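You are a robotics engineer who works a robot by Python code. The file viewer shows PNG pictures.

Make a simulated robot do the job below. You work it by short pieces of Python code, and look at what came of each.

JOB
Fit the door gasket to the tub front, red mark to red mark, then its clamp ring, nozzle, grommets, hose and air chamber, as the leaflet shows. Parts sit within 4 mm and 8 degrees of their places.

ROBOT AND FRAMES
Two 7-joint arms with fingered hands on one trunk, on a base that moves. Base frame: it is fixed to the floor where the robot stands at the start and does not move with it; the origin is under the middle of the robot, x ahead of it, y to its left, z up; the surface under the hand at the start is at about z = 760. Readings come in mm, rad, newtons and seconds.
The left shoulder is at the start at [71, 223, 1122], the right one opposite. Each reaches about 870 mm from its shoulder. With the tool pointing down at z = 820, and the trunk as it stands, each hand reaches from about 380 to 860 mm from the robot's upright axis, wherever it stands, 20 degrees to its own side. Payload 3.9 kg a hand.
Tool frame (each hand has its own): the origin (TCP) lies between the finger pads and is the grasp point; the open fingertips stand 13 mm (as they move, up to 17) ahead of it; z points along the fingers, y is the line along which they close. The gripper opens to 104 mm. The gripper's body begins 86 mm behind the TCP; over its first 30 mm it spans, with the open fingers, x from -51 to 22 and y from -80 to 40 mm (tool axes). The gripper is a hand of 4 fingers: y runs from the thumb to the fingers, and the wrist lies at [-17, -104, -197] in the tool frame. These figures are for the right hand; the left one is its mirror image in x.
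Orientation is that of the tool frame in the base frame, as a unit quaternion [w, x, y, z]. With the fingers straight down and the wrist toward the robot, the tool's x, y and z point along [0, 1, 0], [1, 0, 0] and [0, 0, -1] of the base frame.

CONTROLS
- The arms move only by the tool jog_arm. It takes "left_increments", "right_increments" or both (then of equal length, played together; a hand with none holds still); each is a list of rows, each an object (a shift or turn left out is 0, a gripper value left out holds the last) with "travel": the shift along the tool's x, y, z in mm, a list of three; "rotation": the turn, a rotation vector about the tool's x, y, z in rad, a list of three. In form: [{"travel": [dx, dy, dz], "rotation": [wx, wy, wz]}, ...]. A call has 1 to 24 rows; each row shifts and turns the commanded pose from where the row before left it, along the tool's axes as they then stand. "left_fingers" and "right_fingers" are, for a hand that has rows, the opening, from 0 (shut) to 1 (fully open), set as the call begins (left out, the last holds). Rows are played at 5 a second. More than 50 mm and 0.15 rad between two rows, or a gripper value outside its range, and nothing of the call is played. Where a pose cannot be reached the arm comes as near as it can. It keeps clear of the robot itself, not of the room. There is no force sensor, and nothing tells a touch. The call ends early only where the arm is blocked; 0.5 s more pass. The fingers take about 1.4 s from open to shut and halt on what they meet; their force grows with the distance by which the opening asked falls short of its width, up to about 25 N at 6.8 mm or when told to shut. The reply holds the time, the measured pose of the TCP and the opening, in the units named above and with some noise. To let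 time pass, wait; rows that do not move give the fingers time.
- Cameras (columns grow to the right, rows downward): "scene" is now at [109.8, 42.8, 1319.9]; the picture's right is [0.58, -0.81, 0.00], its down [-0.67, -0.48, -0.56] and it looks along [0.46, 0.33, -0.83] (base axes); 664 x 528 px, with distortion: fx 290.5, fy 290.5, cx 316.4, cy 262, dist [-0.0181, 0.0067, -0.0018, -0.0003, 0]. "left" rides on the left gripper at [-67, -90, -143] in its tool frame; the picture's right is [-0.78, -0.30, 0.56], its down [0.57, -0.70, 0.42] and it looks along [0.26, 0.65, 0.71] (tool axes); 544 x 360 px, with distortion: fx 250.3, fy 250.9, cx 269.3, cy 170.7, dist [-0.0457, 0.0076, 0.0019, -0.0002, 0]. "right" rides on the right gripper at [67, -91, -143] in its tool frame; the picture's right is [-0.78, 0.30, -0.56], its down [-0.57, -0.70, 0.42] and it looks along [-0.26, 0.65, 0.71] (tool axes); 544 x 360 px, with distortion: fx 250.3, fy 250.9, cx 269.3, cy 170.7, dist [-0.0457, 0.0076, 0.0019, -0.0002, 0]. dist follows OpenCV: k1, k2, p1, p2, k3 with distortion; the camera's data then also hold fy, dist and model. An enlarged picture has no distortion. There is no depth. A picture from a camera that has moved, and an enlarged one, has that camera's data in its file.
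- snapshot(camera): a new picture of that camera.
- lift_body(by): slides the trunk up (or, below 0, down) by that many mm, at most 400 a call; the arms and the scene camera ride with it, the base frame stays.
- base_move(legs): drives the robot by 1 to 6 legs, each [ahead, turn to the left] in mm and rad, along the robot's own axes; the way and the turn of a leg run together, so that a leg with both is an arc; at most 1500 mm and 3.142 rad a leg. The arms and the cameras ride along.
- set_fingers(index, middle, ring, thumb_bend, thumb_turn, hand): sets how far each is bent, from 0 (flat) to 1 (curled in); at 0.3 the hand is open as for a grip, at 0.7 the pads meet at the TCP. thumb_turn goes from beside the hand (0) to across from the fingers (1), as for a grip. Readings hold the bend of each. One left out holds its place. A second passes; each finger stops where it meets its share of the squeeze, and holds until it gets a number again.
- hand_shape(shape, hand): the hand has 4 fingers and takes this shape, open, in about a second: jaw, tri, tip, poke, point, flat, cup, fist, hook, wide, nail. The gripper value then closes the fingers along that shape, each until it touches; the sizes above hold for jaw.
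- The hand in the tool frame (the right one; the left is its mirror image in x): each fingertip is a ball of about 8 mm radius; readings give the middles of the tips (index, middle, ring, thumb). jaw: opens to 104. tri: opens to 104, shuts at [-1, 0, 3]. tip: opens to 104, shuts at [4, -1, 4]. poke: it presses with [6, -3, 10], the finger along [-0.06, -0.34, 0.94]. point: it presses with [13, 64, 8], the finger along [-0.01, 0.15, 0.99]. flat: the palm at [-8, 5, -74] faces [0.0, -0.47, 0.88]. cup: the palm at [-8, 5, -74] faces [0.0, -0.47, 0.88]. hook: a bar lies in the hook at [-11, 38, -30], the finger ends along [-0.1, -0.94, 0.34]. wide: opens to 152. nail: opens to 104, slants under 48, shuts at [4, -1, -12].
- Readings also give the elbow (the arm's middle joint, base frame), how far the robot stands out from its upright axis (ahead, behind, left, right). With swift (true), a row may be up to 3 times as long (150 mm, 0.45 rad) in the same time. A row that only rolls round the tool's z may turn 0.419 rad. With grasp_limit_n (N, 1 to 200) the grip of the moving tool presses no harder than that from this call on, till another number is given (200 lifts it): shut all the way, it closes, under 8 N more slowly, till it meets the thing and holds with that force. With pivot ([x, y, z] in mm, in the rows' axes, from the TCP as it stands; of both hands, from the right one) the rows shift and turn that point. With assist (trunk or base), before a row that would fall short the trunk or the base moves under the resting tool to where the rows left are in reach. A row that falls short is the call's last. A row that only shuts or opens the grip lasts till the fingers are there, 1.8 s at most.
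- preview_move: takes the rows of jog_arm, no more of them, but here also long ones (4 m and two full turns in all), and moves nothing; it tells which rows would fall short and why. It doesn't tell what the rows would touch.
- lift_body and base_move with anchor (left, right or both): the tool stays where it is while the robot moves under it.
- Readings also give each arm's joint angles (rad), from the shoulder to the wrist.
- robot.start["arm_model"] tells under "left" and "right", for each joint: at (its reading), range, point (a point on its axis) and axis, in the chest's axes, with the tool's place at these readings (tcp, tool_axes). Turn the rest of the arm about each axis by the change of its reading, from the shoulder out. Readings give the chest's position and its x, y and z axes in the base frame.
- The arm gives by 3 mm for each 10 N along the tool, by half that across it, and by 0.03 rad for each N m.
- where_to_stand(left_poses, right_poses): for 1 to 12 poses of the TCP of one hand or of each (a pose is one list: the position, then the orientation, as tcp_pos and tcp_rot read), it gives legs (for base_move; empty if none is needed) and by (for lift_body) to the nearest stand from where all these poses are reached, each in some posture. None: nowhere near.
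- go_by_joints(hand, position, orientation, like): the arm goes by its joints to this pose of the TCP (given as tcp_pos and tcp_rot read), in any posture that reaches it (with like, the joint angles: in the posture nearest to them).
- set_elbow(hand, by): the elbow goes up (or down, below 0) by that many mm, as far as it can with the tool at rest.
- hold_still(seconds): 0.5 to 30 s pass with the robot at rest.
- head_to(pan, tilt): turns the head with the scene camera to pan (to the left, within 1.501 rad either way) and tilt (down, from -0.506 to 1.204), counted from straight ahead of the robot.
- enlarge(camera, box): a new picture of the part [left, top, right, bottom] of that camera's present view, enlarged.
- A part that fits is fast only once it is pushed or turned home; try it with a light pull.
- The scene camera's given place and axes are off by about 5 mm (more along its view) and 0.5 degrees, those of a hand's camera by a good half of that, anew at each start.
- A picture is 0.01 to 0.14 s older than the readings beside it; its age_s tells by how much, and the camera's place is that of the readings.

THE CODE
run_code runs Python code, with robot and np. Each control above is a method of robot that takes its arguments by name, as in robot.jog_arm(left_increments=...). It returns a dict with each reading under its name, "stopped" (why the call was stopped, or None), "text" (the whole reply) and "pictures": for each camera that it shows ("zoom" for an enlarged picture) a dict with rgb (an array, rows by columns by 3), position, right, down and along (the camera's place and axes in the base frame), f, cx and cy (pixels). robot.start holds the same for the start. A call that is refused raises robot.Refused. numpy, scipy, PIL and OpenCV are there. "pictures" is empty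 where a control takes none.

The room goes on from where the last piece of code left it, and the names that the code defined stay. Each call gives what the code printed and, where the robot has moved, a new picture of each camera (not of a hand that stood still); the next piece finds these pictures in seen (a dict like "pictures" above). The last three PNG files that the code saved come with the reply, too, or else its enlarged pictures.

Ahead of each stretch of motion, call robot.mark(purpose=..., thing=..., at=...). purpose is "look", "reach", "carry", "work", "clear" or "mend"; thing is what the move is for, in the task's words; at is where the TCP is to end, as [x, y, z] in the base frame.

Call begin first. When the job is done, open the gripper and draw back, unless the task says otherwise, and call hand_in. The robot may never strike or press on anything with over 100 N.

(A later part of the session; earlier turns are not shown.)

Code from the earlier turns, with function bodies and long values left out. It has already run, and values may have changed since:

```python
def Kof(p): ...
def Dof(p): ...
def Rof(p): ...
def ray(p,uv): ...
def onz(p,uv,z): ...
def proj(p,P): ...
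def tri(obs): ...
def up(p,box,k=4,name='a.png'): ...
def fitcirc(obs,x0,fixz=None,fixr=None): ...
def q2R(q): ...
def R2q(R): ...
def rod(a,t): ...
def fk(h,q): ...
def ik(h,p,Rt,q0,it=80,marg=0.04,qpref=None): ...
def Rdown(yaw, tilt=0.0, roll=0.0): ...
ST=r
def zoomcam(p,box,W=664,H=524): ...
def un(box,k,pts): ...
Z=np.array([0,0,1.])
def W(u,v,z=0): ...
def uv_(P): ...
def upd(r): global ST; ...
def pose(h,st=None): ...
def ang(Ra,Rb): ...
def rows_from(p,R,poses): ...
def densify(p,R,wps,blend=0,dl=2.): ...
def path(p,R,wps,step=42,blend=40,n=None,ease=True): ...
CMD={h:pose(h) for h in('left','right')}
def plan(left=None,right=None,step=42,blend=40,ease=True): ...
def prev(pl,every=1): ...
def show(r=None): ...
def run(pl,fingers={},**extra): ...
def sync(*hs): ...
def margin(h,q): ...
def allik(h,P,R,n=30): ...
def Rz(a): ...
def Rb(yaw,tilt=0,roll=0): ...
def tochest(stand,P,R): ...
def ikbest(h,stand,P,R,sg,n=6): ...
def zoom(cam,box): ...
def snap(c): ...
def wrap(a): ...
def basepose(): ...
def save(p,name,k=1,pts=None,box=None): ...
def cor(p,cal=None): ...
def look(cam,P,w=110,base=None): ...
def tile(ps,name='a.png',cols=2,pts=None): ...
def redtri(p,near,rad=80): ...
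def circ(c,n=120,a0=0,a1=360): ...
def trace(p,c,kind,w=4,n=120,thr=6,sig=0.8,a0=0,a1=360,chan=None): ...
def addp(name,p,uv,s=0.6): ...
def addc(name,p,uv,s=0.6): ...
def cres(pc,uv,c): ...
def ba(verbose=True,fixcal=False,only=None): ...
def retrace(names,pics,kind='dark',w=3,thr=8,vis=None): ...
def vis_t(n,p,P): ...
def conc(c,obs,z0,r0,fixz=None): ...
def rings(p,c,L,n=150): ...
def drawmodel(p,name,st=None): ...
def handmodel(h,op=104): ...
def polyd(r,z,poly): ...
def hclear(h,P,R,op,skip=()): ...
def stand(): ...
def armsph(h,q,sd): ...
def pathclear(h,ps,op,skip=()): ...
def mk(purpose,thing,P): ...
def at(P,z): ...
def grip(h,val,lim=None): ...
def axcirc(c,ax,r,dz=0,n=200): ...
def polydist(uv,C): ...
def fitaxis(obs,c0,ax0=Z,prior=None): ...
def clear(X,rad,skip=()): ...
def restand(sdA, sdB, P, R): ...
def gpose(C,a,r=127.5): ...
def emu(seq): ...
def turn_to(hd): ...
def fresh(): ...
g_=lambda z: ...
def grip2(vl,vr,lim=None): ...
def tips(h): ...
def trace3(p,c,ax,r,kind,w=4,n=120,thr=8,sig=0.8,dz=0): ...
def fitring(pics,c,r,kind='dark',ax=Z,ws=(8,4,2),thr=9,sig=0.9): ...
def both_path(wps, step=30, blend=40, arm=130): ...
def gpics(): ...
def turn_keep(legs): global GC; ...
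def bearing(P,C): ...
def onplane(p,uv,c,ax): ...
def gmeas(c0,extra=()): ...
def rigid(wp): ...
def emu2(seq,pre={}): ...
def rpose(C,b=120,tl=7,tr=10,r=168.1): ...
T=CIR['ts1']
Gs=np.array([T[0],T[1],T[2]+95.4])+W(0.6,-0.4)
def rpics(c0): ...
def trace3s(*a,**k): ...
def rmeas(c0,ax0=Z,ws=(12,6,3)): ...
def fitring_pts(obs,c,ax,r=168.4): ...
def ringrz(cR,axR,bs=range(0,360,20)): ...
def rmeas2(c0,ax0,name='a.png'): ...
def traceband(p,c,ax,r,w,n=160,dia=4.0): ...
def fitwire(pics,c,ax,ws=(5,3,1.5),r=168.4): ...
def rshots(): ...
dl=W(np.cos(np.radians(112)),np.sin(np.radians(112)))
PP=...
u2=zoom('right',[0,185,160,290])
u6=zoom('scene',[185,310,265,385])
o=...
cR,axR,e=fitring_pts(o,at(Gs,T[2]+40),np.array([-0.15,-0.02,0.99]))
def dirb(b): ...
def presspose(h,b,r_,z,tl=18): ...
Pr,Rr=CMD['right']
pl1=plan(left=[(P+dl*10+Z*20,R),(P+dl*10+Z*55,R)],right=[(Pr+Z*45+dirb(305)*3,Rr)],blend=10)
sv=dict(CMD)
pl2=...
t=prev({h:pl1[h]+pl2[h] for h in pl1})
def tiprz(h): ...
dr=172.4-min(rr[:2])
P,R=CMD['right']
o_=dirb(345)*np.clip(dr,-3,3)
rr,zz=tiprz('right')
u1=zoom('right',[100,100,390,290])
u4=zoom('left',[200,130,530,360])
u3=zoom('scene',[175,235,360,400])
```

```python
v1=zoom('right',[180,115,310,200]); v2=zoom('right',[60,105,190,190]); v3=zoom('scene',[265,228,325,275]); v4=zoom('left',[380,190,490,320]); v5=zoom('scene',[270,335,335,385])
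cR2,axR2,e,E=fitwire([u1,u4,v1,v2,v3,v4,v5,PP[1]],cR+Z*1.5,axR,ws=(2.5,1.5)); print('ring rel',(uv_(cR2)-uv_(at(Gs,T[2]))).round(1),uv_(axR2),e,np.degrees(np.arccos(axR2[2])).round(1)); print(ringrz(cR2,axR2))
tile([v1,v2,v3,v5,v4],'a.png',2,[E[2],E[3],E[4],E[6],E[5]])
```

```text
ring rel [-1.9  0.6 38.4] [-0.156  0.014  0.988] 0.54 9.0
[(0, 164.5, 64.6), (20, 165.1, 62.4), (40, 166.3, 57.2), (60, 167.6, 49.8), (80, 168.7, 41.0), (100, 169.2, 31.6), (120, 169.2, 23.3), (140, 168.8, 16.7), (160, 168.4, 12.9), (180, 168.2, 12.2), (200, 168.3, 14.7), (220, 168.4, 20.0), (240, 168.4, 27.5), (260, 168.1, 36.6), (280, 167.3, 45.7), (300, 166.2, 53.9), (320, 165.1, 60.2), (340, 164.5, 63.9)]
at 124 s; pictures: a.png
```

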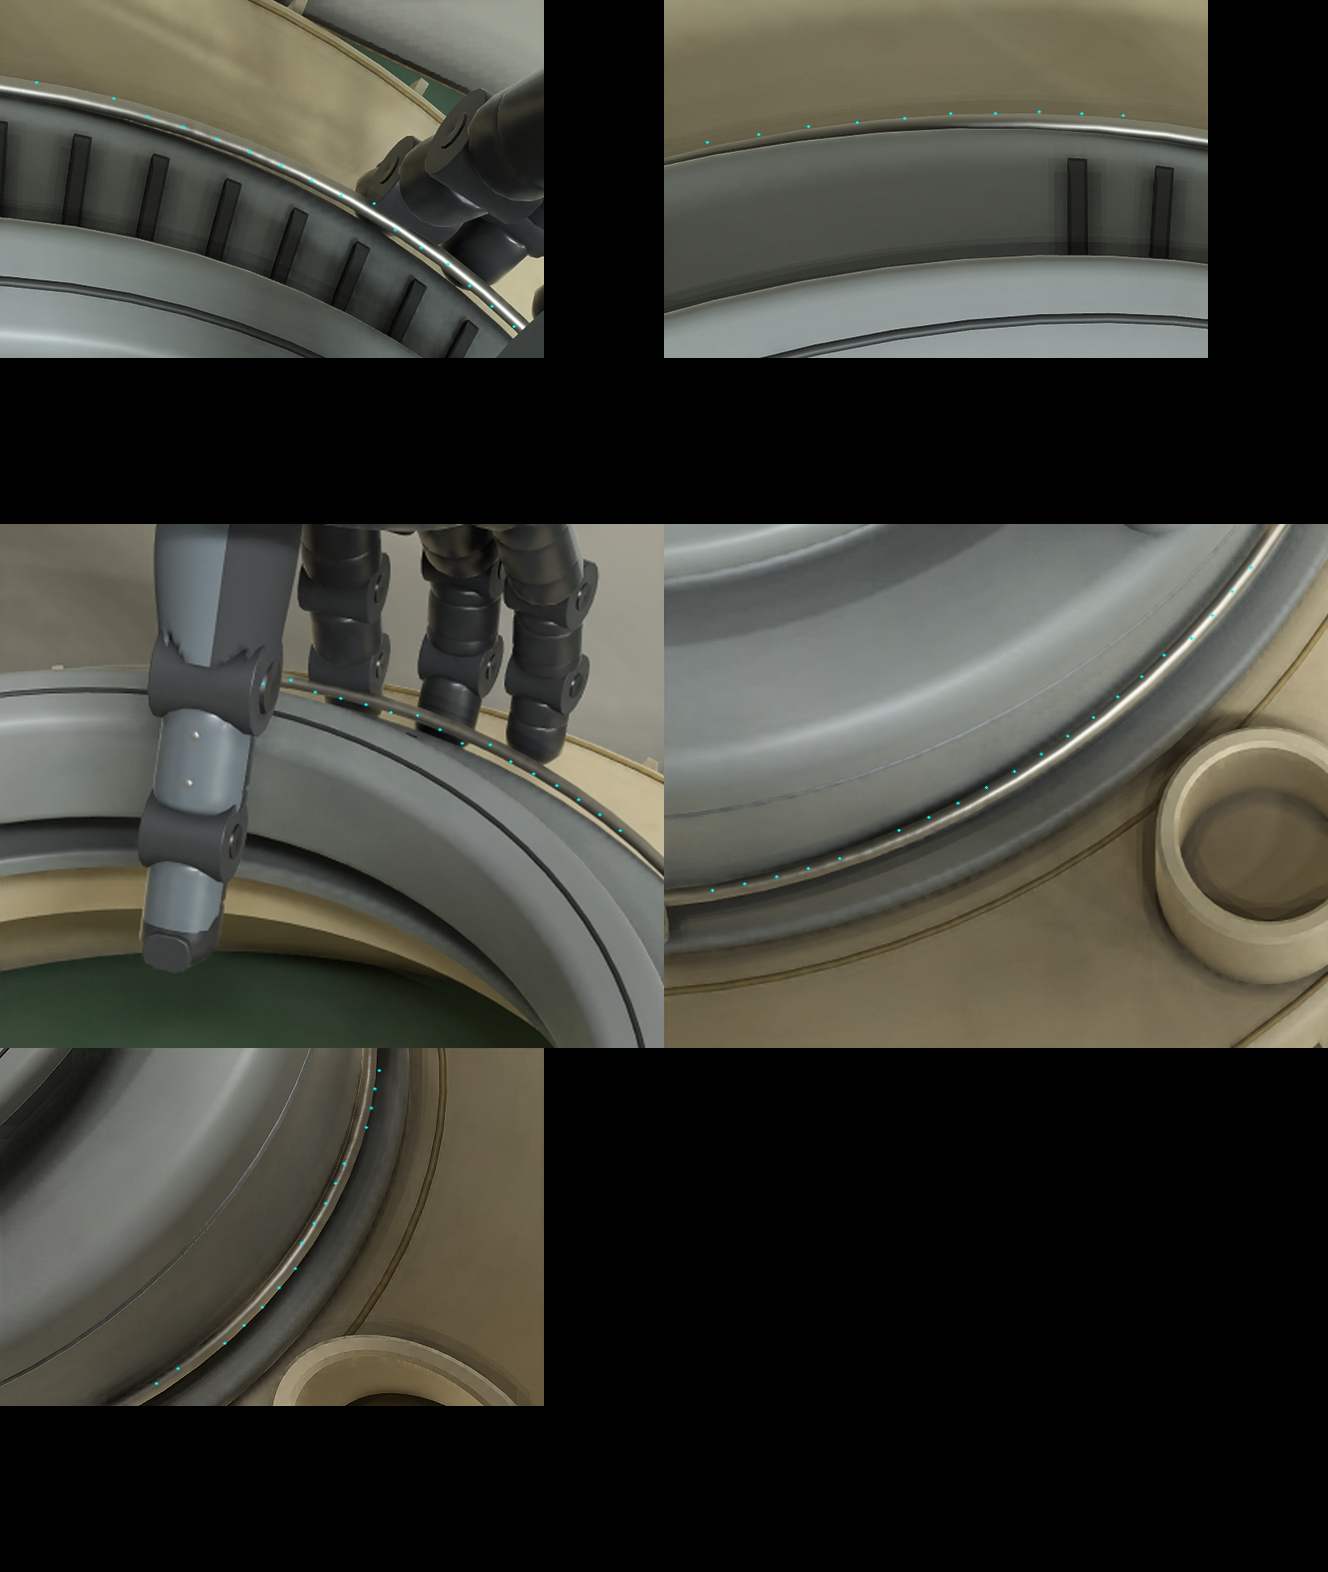

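```python
o=[(v1,[(2,86),(100,106),(200,135),(300,174),(400,226),(500,300)]),(v2,np.array([(680,155),(800,131),(950,120),(1100,125),(1200,135)])-[664,0]),(v3,np.array([(295,680),(400,706),(500,750),(600,805),(655,855)])-[0,524]),(v5,np.array([(680,896),(800,874),(950,814),(1100,718),(1200,635),(1270,540)])-[664,524]),(v4,np.array([(140,1395),(230,1330),(310,1240),(355,1140),(370,1060)])-[0,1048])]
for r_ in(168.4,167.8):
    cR,axR,e=fitring_pts(o,cR,axR,r_); print(e,'ring rel',(uv_(cR)-uv_(at(Gs,T[2]))).round(1),uv_(axR),np.degrees(np.arccos(axR[2])).round(1))
cR,axR,e=fitring_pts(o,cR,axR); print(ringrz(cR,axR))
cg,axg,eg,Eg=fitring([u1,u3,u4,v1,v2,v3],Gs,126.8,ws=(5,3),sig=1.6); print('gasket',uv_(cg)-uv_(Gs),uv_(axg),eg)
for p,uv in o: print((polydist(uv,proj(cor(p),axcirc(cR,axR,168.4,0,360)))*400/p['f']).round(1))
```

```text
1.1833018356736995 ring rel [-1.2 -0.3 37.3] [-0.149  0.031  0.988] 8.8
1.051691652457602 ring rel [-1.3 -0.1 37.2] [-0.166  0.026  0.986] 9.7
[(0, 165.3, 62.4), (20, 165.7, 59.1), (40, 166.5, 53.4), (60, 167.3, 45.6), (80, 167.9, 36.5), (100, 168.1, 27.8), (120, 167.9, 20.2), (140, 167.6, 14.7), (160, 167.5, 11.9), (180, 167.7, 12.2), (200, 168.2, 15.5), (220, 168.8, 21.4), (240, 169.1, 29.3), (260, 168.9, 38.3), (280, 168.2, 47.2), (300, 167.1, 54.7), (320, 166.1, 60.1), (340, 165.4, 62.7)]
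gasket [-0.149  0.429 -0.386] [-0.    -0.001  1.   ] 0.04
[ 1.8  2.6  2.6  1.7 -0.2 -1.7]
[-2.3 -2.2 -0.2  1.2  0.5]
[-0.9 -1.  -0.7 -1.4 -1. ]
[-0.9 -0.9 -0.3  0.  -0.8 -0.1]
[-0.2 -0.6 -1.1  1.9  2.8]
at 124 s; pictures: none, as the robot has not moved
```

```python
ft=np.array(ST['right_fingertips']); print(ft)
def rpress(b,r_,z,tl=18,dyaw=-7):
    R=Rb(b+dyaw,-tl); tip=np.array([0.3,58.6,3.0]); return at(Gs,T[2]+z)+dirb(b)*r_-R@tip,R
for dy in(-7,0,7):
    P,R=rpress(282,173,60,18,dy); X=ft@R.T+P; print(dy,np.hypot(*(X[:,:2]-Gs[:2]).T).round(1),(X[:,2]-T[2]).round(1))
eR=pose('right')[0]-CMD['right'][0]; eL=pose('left')[0]-CMD['left'][0]; print(uv_(eR),uv_(eL))
```

```text
[[ 11.8  56.9   2.4]
 [-11.1  60.5   3.4]
 [-35.   59.7  -0.5]
 [  0.  -59.9   1.5]]
-7 [173.4 173.7 174.4  63. ] [61.1 59.  63.  98. ]
0 [172.  175.1 178.6  60.8] [61.1 59.  63.  98. ]
7 [170.5 176.4 182.8  63.2] [61.1 59.  63.  98. ]
[ 3.156 -3.758  0.208] [ 1.942 -0.572  0.137]
at 124 s; pictures: none, as the robot has not moved
```

```python
OFF={'right':W(2.8,-2.2,0),'left':W(1.9,-0.5,0)}
def off(h,pr): return pr[0]-OFF[h],pr[1]
wR=[off('right',rpress(345,180,66,18,-2)),off('right',rpress(330,181,74)),off('right',rpress(315,181,75)),off('right',rpress(300,180,75)),off('right',rpress(284,174,74)),off('right',rpress(282,173.3,64))]
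wL=[off('left',presspose('left',114,175,70)),off('left',presspose('left',114,173.8,38))]
pl=plan(left=wL,right=wR,step=30,blend=10); t=prev(pl); print(len(pl['left']),t,[pathclear(h,pl[h],104) for h in pl])
if t.startswith('every'):
    mk("reach","clamp ring (to press it down at both sides)",pl['right'][-1][0])
    r=run(pl); show()
    for h in CMD: print(h,*tiprz(h))
    w1=zoom('right',[150,100,390,260]); w2=zoom('left',[200,200,440,360]); w3=zoom('scene',[290,270,380,345]); w4=zoom('scene',[165,280,235,345])
    tile([w1,w2,w3,w4],'a.png',2)
```

```text
15 every row is in reach
left fingertips at the last pose, as now bent (base frame): [[435.0, 531.0, 954.0], [454.0, 544.0, 954.0], [472.0, 560.0, 957.0], [376.0, 629.0, 915.0]]
right fingertips at the last pose, as now bent (base frame): [[565.0, 338.0, 942.0], [544.0, 329.0, 940.0], [522.0, 320.0, 943.0], [519.0, 440.0, 980.0]] [np.float64(0.1), np.float64(0.4)]
left uv [532.  475.  936.8] err [ 1.4 -1.4 -0.3] 0.004 w 103.1 q [1.171, 1.677, -2.063, 1.908, 0.295, 0.606, 0.695] elb [ 243.  699. 1333.]
right uv [610.4 255.4 962. ] err [ 1.4  0.3 -0.7] 0.004 w 101.2 q [1.6, 0.318, -1.669, 1.094, -1.543, 1.506, -0.595] elb [ 449.    0. 1299.]
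base [27.0, 209.2, 0.209] chest [26.1, 212.5, 1280.9] out [614.0, 244.0, 568.0, 286.0] t 128.0 stopped None
left [ 62.709  60.51   69.44  174.455] [76.257 75.899 79.817 37.439]
right [173.996 171.539 172.414  60.868] [ 63.423  62.17   66.104 101.499]
at 128 s; pictures: scene, right, left, a.png
```

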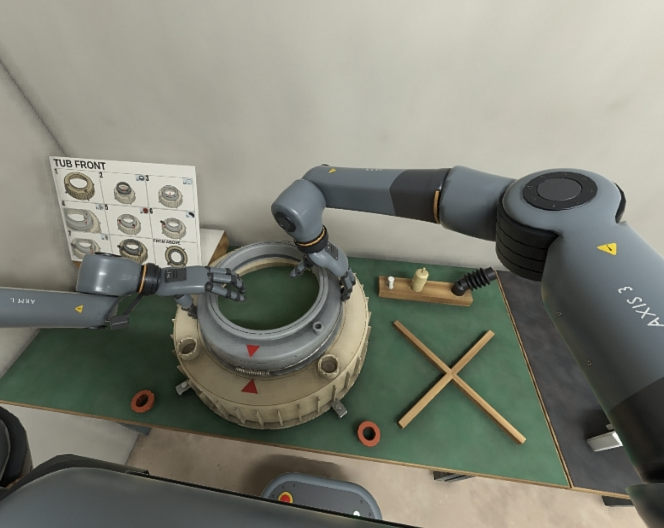

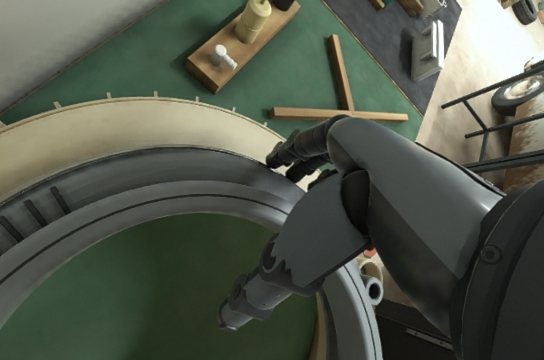

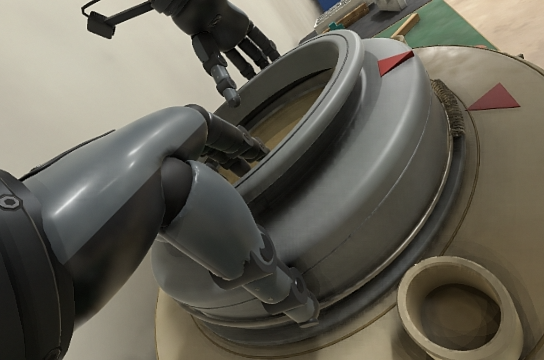

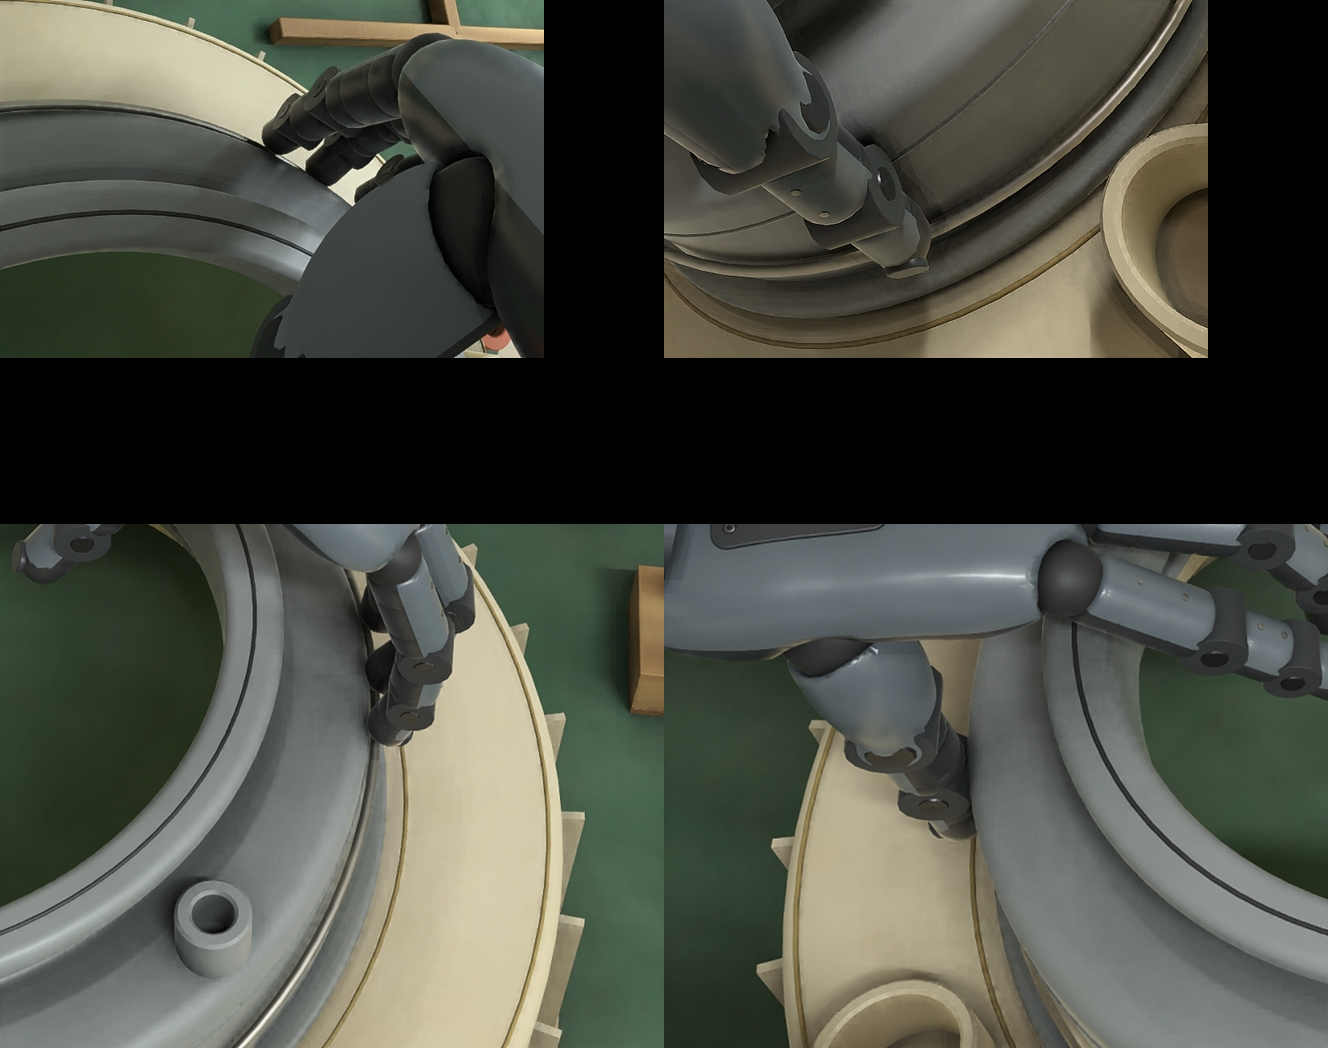

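```python
mk("work","clamp ring (press it down to its seat)",CMD['right'][0]-Z*46)
def step2(dl_,dr_,n=4,**k):
    pl={}
    for h,d in(('left',dl_),('right',dr_)):
        if d is not None: P,R=CMD[h]; pl[h]=[(P+np.array(d)*(i+1)/n,R) for i in range(n)]
    return run(pl,**k)
r=step2(-dirb(114)*2.0-Z*11,-dirb(282)*0.5-Z*10.5); show()
for h in CMD: print(h,*tiprz(h))
w1=zoom('right',[0,100,390,290]); w2=zoom('left',[200,200,440,360]); w3=zoom('scene',[175,235,360,400])
tile([w1,w2,w3],'a.png',2)
```

```text
left uv [532.  474.8 925.9] err [ 0.3 -0.  -0.2] 0.006 w 95.7 q [1.145, 1.651, -2.053, 1.894, 0.325, 0.597, 0.658] elb [ 248.  696. 1327.]
right uv [609.8 252.8 954.6] err [ 1.6 -2.9  2.4] 0.003 w 104.1 q [1.588, 0.302, -1.679, 1.07, -1.552, 1.497, -0.604] elb [ 450.    5. 1293.]
base [27.0, 209.2, 0.209] chest [26.0, 212.0, 1280.9] out [617.0, 244.0, 567.0, 286.0] t 129.3 stopped None
left [ 62.44   60.225  69.161 174.316] [65.131 64.797 68.749 26.753]
right [175.035 175.665 175.217  62.916] [55.667 54.968 59.062 93.76 ]
at 129 s; pictures: scene, right, left, a.png
```

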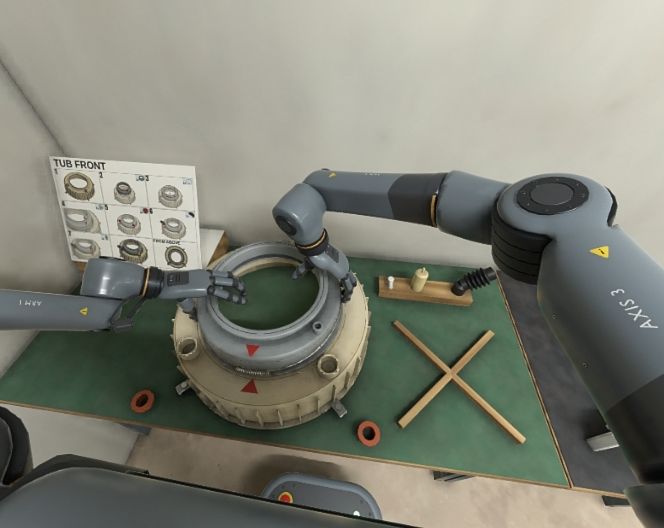

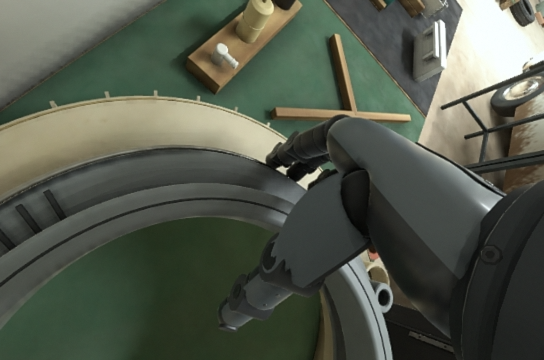

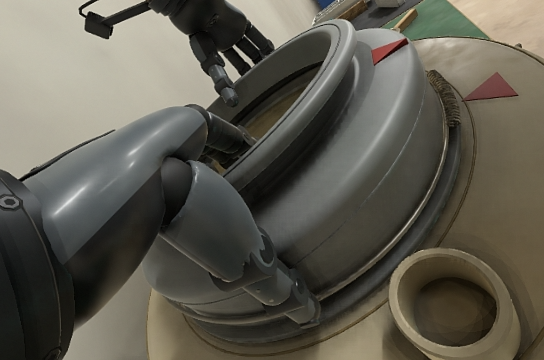

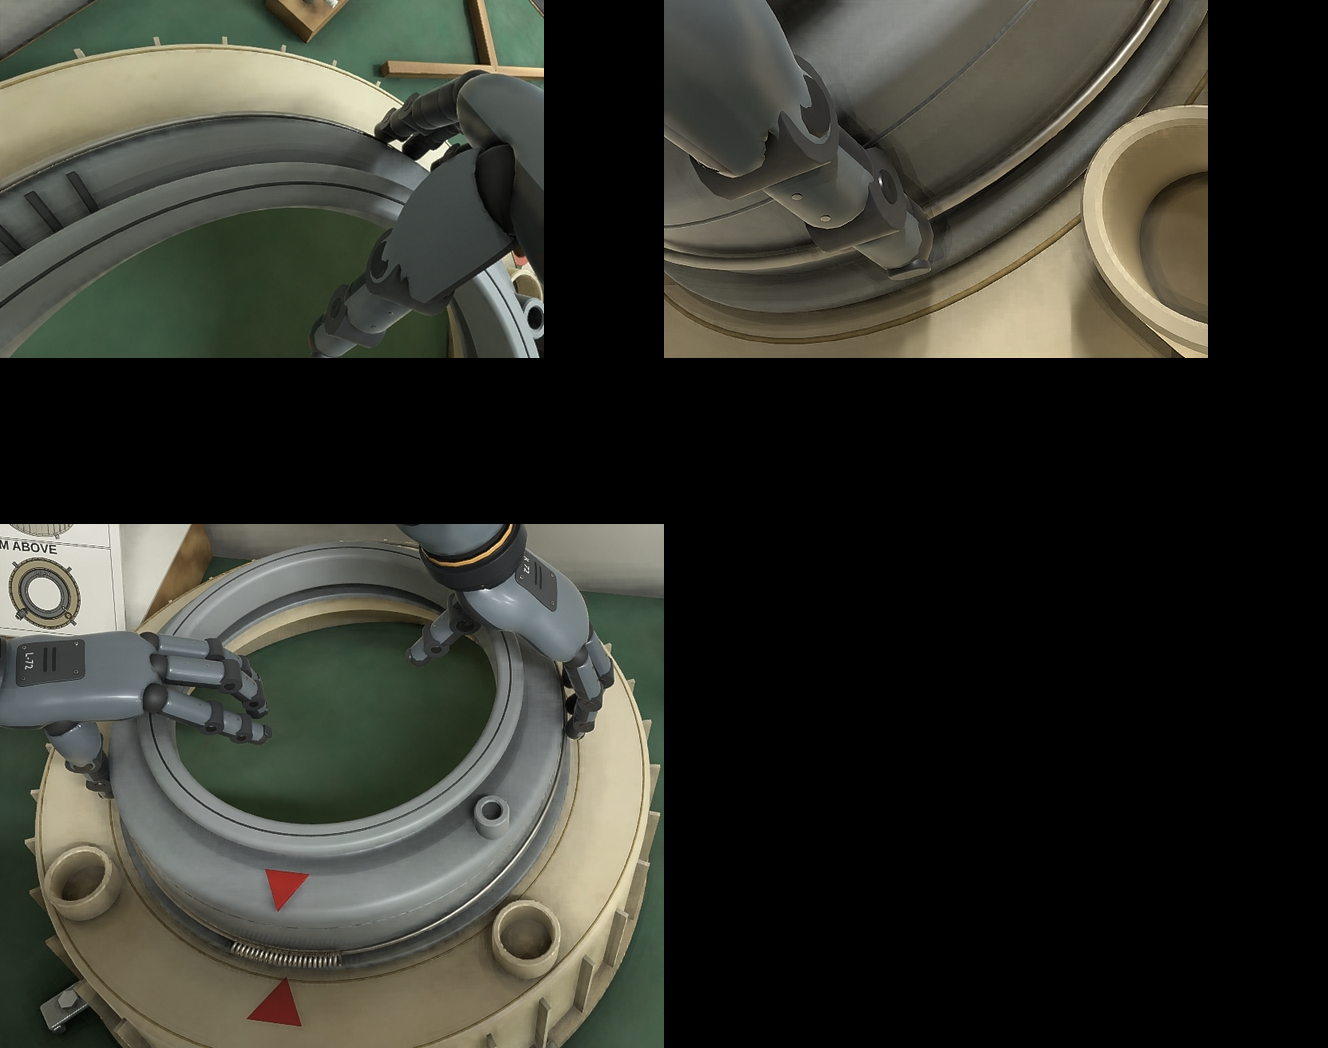

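```python
x1=zoom('right',[130,115,310,200]); x2=zoom('left',[300,230,420,330]); x3=zoom('scene',[300,285,360,345]); x4=zoom('left',[200,270,330,360]); x5=zoom('right',[0,130,150,230]); x6=zoom('scene',[265,335,335,385])
print(ST['left_fingertips'],ST['right_fingertips'])
L=[x1,x5,x2,x4,x3,x6]
tile(L,'a.png',2,[proj(cor(p),axcirc(cR,axR,168.4,0,200)) for p in L])
```

```text
[[-12.5, 58.8, 3.0], [10.9, 59.9, 3.8], [35.2, 60.3, -0.2], [0.5, -61.0, 0.9]] [[11.7, 58.7, 3.4], [-10.7, 61.9, 3.1], [-35.0, 59.7, -0.5], [0.0, -59.9, 1.5]]
at 129 s; pictures: a.png
```

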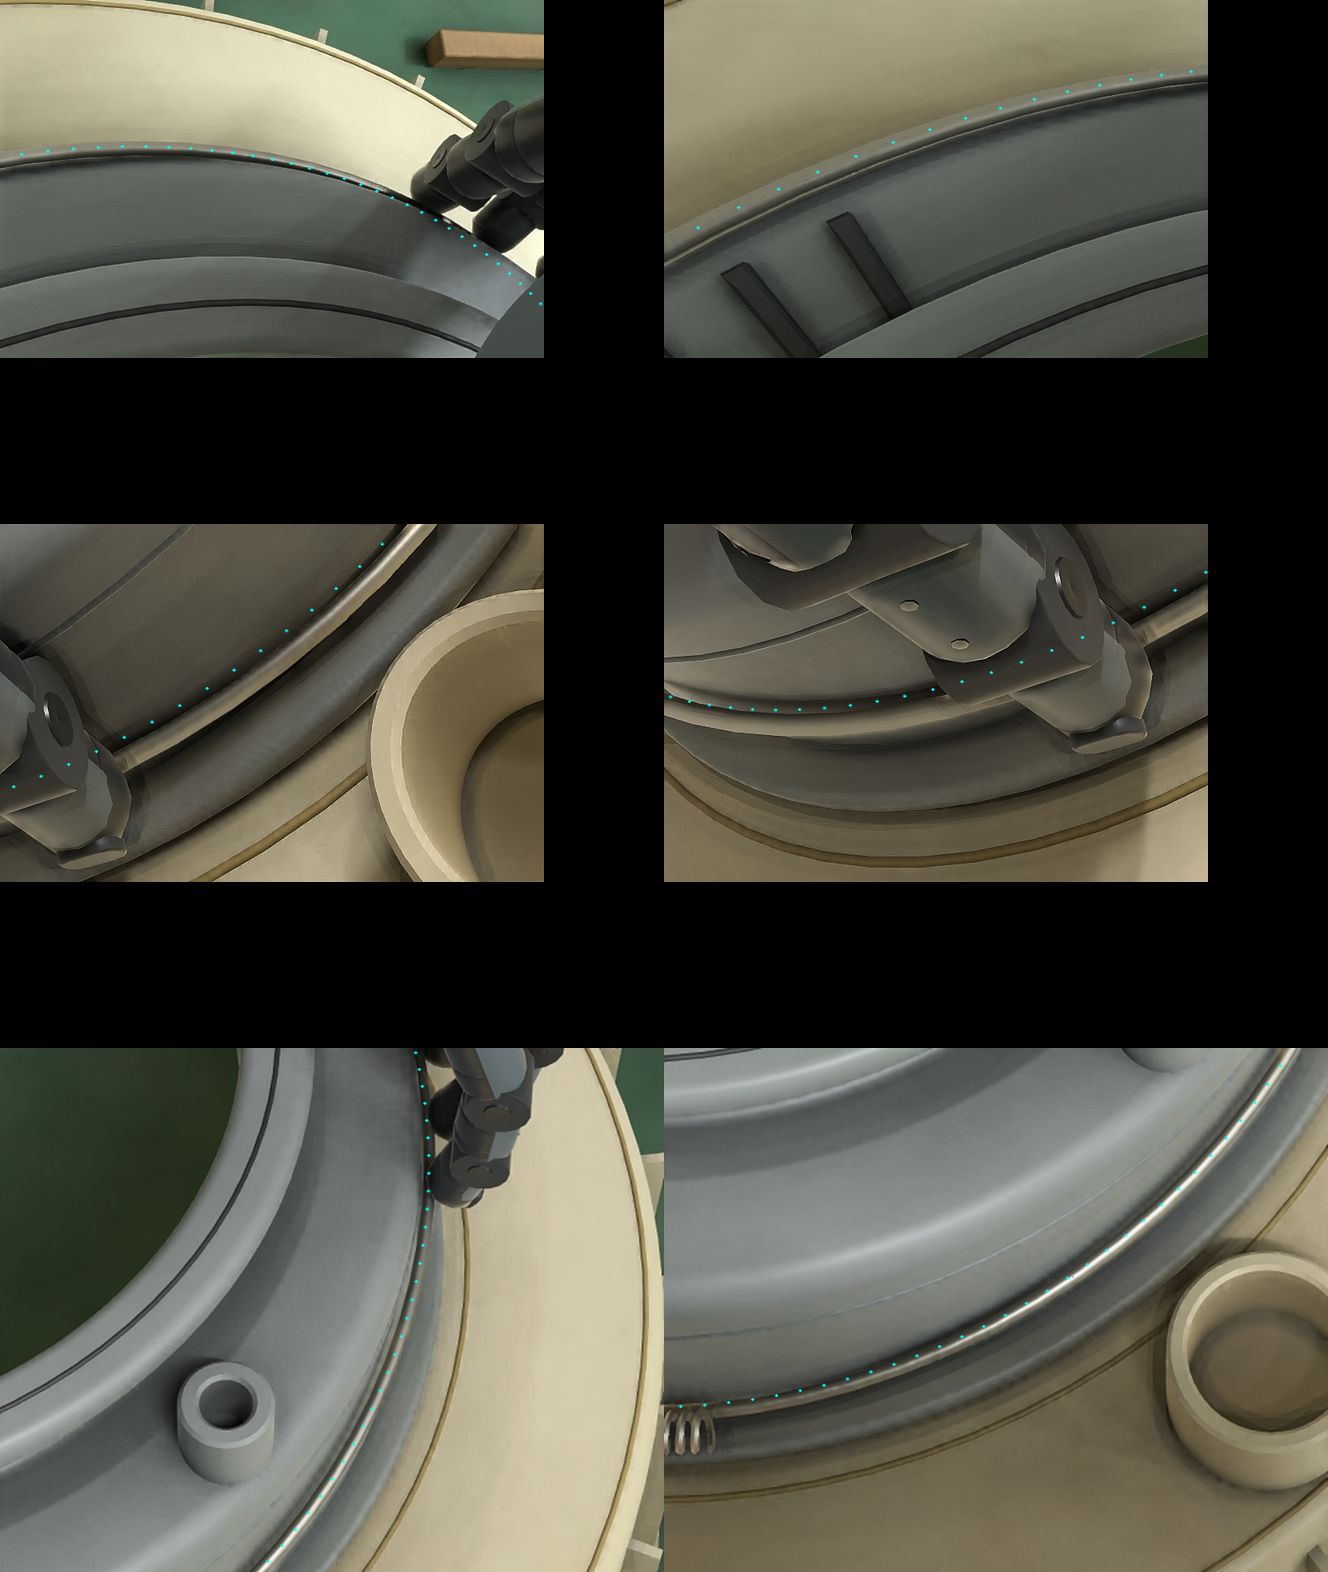

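```python
mk("mend","clamp ring (free its far side from the shoulder's corner)",rpress(335,164,80)[0])
r=run(plan(right=[off('right',rpress(284,176,72)),off('right',rpress(300,170,84)),off('right',rpress(318,166,85)),off('right',rpress(335,164,84))],step=30,blend=8)); show()
for h in CMD: print(h,*tiprz(h))
y1=zoom('right',[170,115,310,205]); y2=zoom('right',[40,110,180,200]); y3=zoom('scene',[280,232,345,285]); y4=zoom('left',[330,180,480,320]); y5=zoom('scene',[275,315,350,380]); y6=zoom('left',[200,270,330,360])
L=[y1,y2,y3,y5,y4,y6]; tile(L,'a.png',2,[proj(cor(p),axcirc(cR,axR,168.4,0,100)) for p in L])
```

```text
left uv [531.7 475.4 925.6] err [-0.2  0.5 -0.5] 0.004 w 94.3 q [1.143, 1.651, -2.053, 1.894, 0.326, 0.599, 0.656] elb [ 245.  697. 1326.]
right uv [681.  329.6 983. ] err [ 1.  -0.1  0.3] 0.003 w 101.6 q [1.63, 0.061, -1.623, 0.618, -1.62, 1.302, -1.688] elb [ 432.   74. 1288.]
base [27.0, 209.2, 0.209] chest [25.8, 212.8, 1280.9] out [679.0, 244.0, 568.0, 296.0] t 132.4 stopped None
left [ 63.198  60.951  69.781 171.975] [65.045 64.643 68.516 27.141]
right [163.337 161.663 163.051  52.099] [ 83.825  83.06   87.323 122.385]
at 135 s; pictures: scene, right, left, a.png
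```

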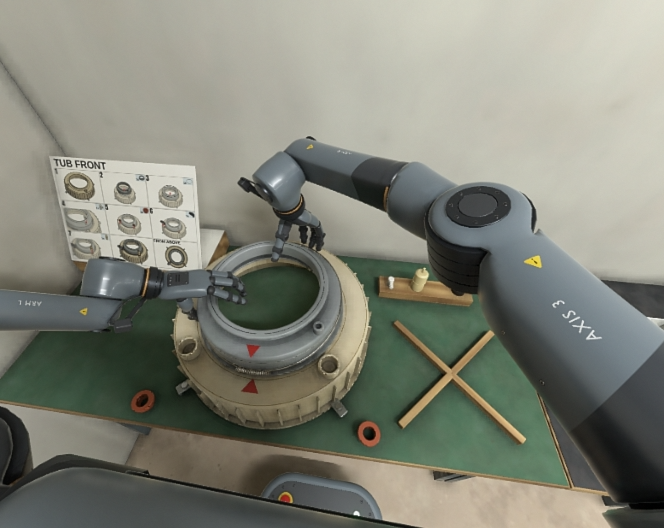

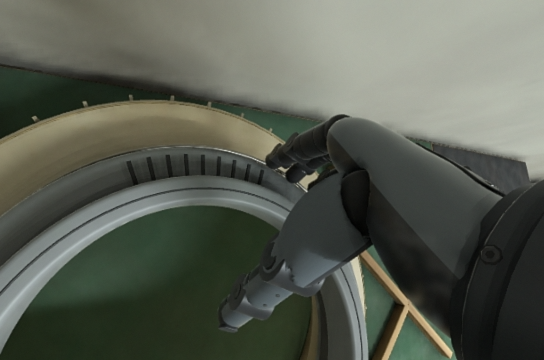

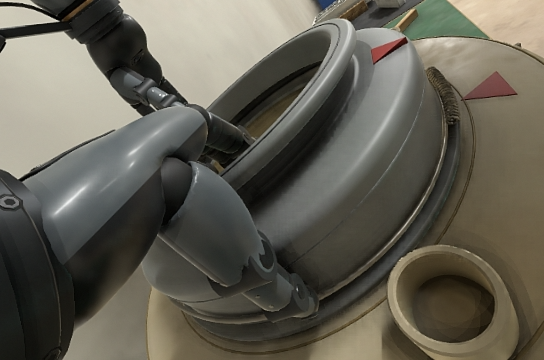

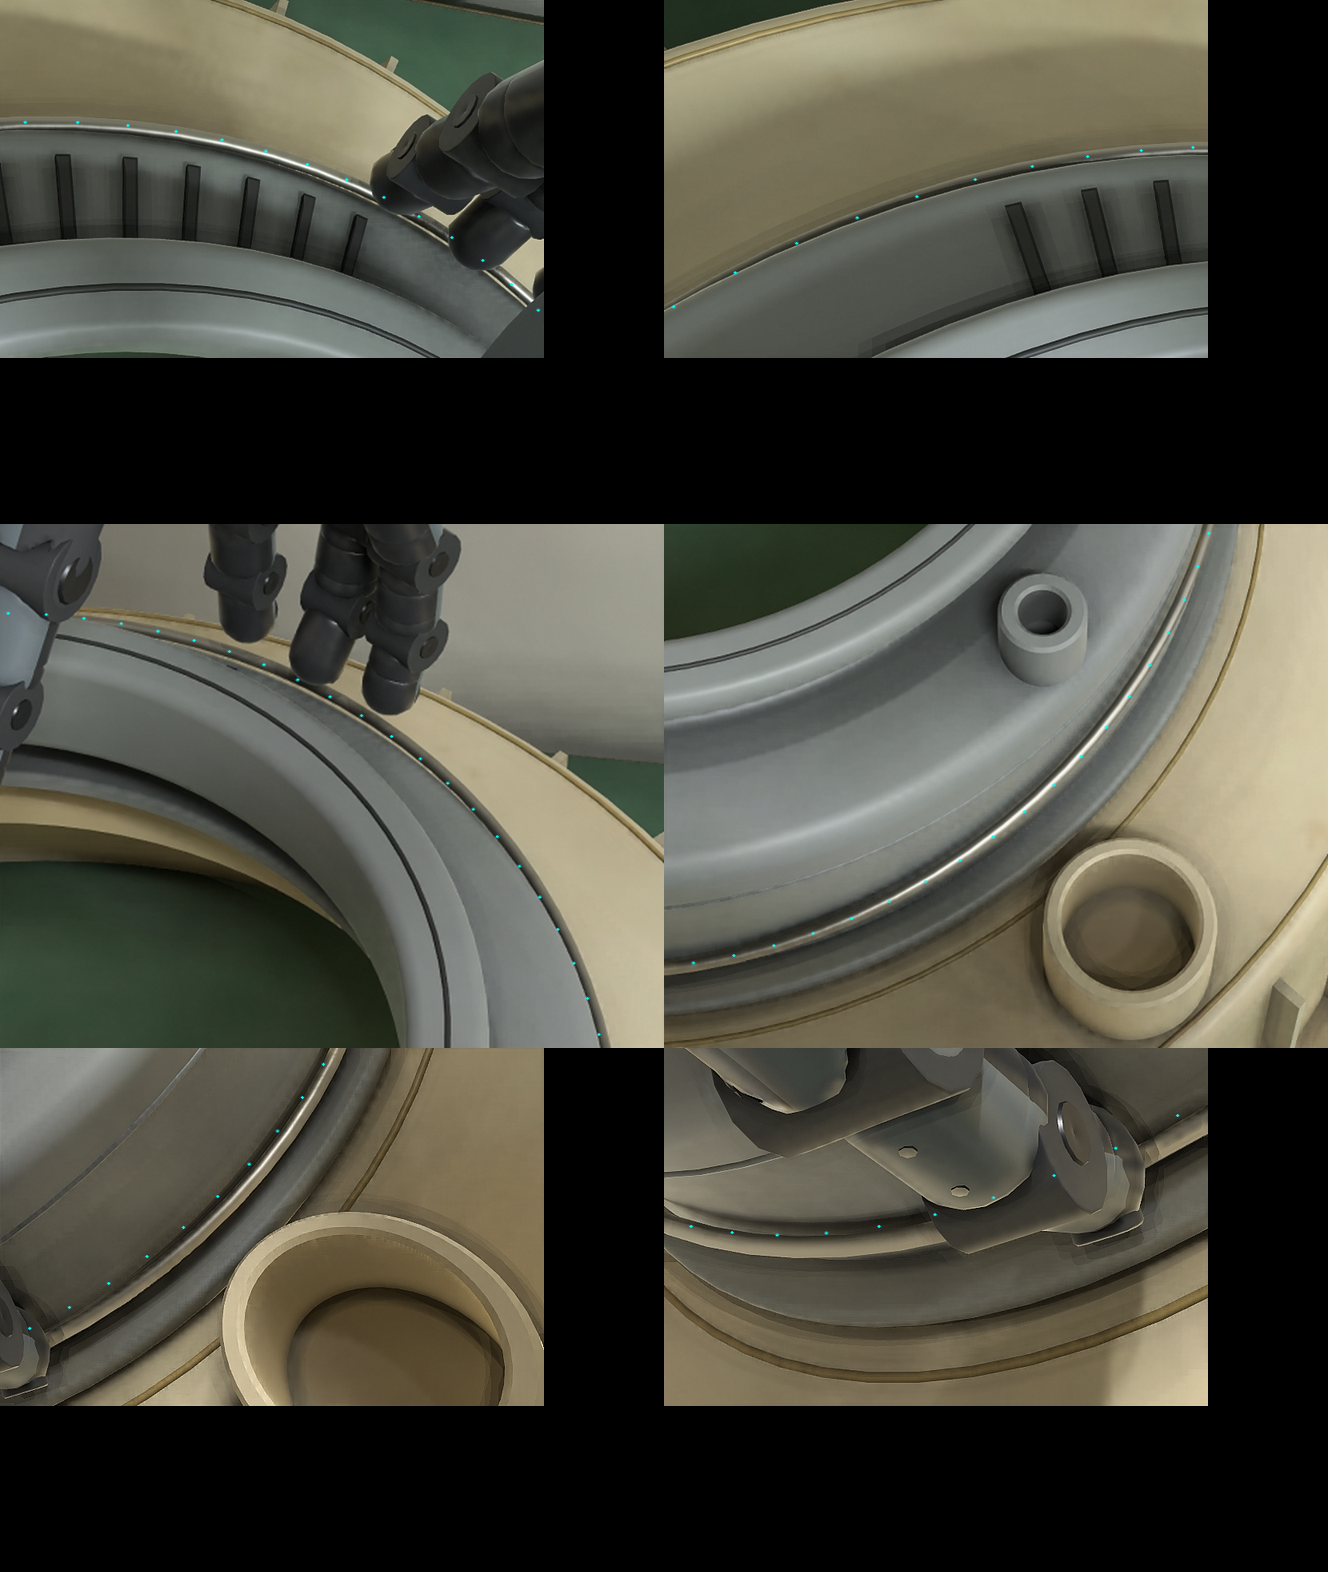

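```python
o=[(y1,[(10,125),(130,128),(240,146),(340,180),(440,227),(520,291)]),(y2,np.array([(760,263),(900,205),(1050,164),(1190,153)])-[664,0]),(y3,np.array([(170,636),(280,668),(420,751),(500,833),(560,928),(598,1020)])-[0,524]),(y5,np.array([(680,967),(850,920),(1000,833),(1100,735),(1170,620),(1203,530)])-[664,524]),(y4,np.array([(60,1335),(150,1272),(250,1177),(315,1090)])-[0,1048]),(y6,np.array([(690,1237),(790,1249),(900,1239),(1190,1132)])-[664,1048])]
cR,axR,e=fitring_pts(o,cR,axR); print(e,'ring rel',(uv_(cR)-uv_(at(Gs,T[2]))).round(1),uv_(axR),np.degrees(np.arccos(axR[2])).round(1)); print(ringrz(cR,axR))
mk("mend","clamp ring (free its far side from the shoulder's corner)",rpress(335,168,70)[0])
r=step2(dirb(114)*2+Z*8,dirb(335)*1.0-Z*13); show()
for h in CMD: print(h,*tiprz(h))
y1=zoom('right',[170,115,310,205]); y4=zoom('left',[200,200,440,360]); tile([y1,y4],'a.png')
```

```text
0.7026759934620344 ring rel [-1.4  0.2 36.5] [-0.143  0.068  0.987] 9.1
[(0, 165.3, 60.7), (20, 166.1, 55.4), (40, 167.1, 47.8), (60, 167.9, 38.8), (80, 168.2, 29.6), (100, 168.1, 21.0), (120, 167.8, 14.5), (140, 167.6, 10.7), (160, 167.6, 10.0), (180, 168.0, 12.5), (200, 168.6, 17.9), (220, 169.0, 25.5), (240, 168.9, 34.7), (260, 168.3, 43.9), (280, 167.2, 52.5), (300, 166.1, 58.7), (320, 165.2, 62.5), (340, 164.9, 63.1)]
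left uv [529.2 474.5 934.4] err [-1.2 -2.5  0.3] 0.004 w 92.1 q [1.159, 1.67, -2.056, 1.902, 0.302, 0.604, 0.682] elb [ 241.  699. 1332.]
right uv [682.  328.7 973.5] err [ 1.2 -0.5  3.8] 0.015 w 100.8 q [1.618, 0.045, -1.635, 0.599, -1.632, 1.283, -1.686] elb [ 433.   77. 1282.]
base [27.1, 209.2, 0.209] chest [24.3, 212.1, 1281.5] out [680.0, 244.0, 568.0, 297.0] t 137.4 stopped None
left [ 64.035  60.823  68.761 172.191] [73.857 73.499 77.417 35.907]
right [164.937 162.998 164.599  53.04 ] [ 75.202  74.775  78.559 112.011]
at 139 s; pictures: scene, right, left, a.png
```

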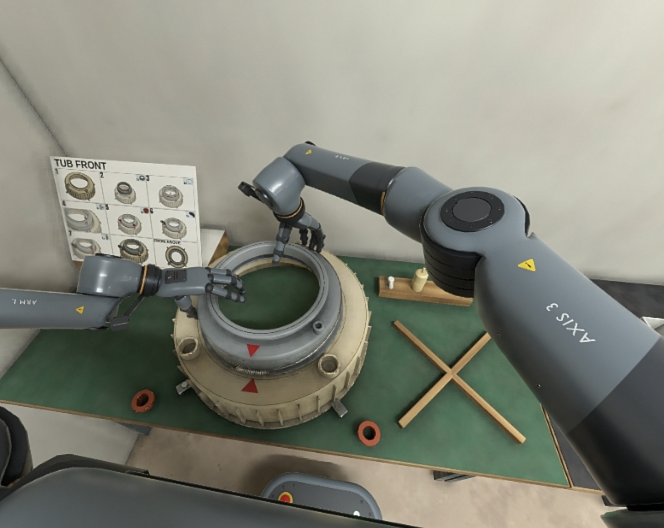

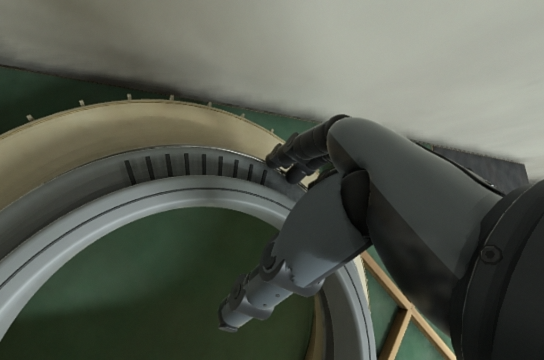

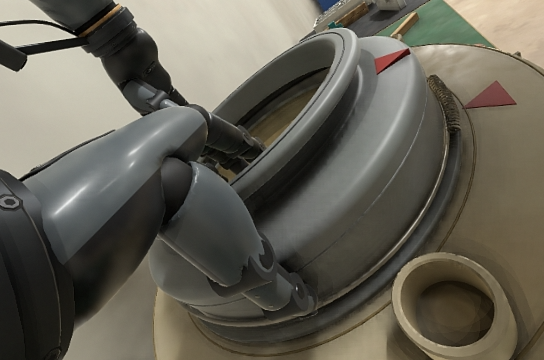

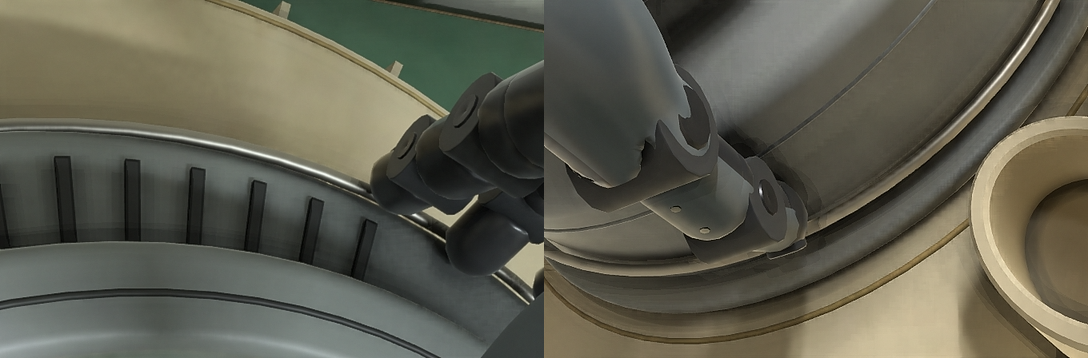

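```python
for i,(dr,dz) in enumerate(((5,-1.5),(2,-0.5),(2,0),(1.5,0),(1.5,0))):
    r=step2(None,dirb(335)*dr+Z*dz,n=3 if dr>3 else 2); rr,zz=tiprz('right'); e=pose('right')[0]-CMD['right'][0]
    print(i,rr[:3].round(1),zz[:3].round(1),'err r,z',(e@dirb(335)).round(1),e[2].round(1))
    if zz[:2].min()<70 or rr[:2].min()>170.3: break
y1=zoom('right',[130,115,310,215]); y4=zoom('scene',[175,235,360,400]); tile([y1,y4],'a.png')
```

```text
0 [171.4 171.9 170.7] [69.1 68.6 72.6] err r,z 3.0 -0.0
at 143 s; pictures: scene, right, a.png
```

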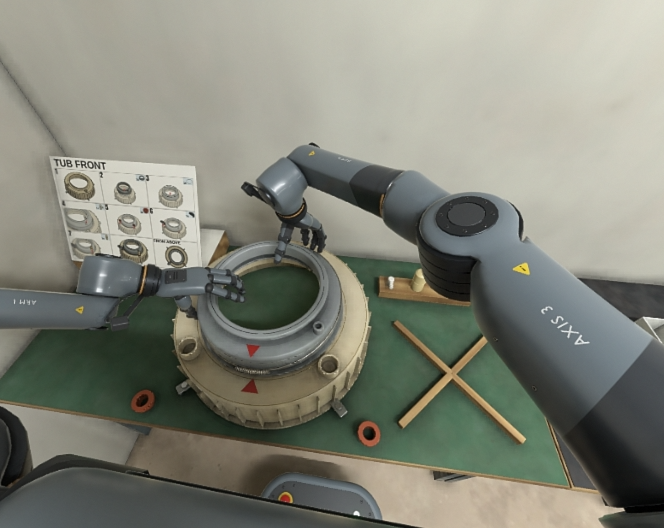

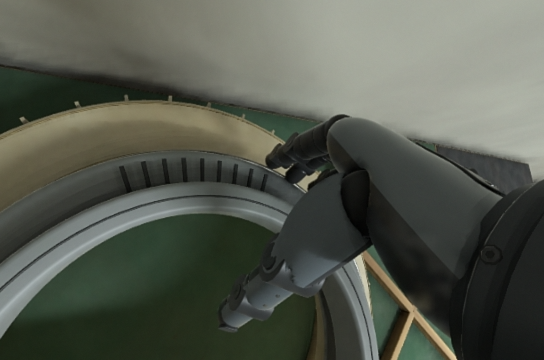

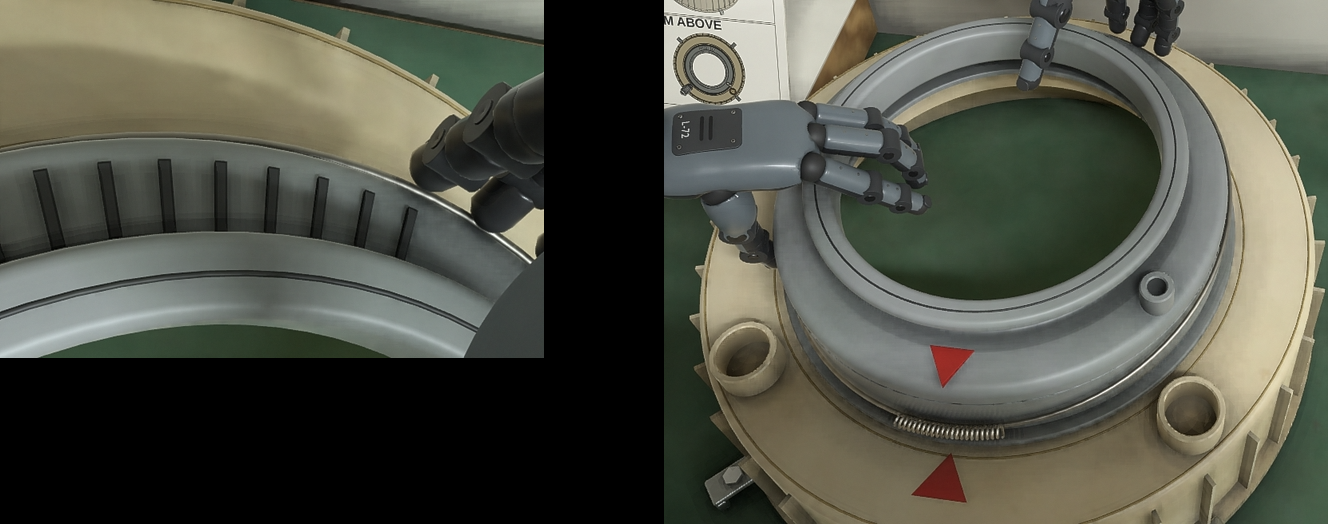

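```python
mk("work","clamp ring (press it down to its seat)",CMD['right'][0]-Z*52)
r=step2(None,-Z*10,n=3); rr,zz=tiprz('right'); e=pose('right')[0]-CMD['right'][0]
print(rr[:3].round(1),zz[:3].round(1),'err r,z',(e@dirb(335)).round(1),e[2].round(1))
y1=zoom('right',[130,115,310,215]); y4=zoom('scene',[175,235,360,400]); y5=zoom('left',[200,130,530,360]); tile([y1,y4,y5],'a.png')
```

```text
[172.2 171.9 172. ] [58.3 57.6 61.9] err r,z 3.8 -1.1
at 146 s; pictures: scene, right, a.png
```

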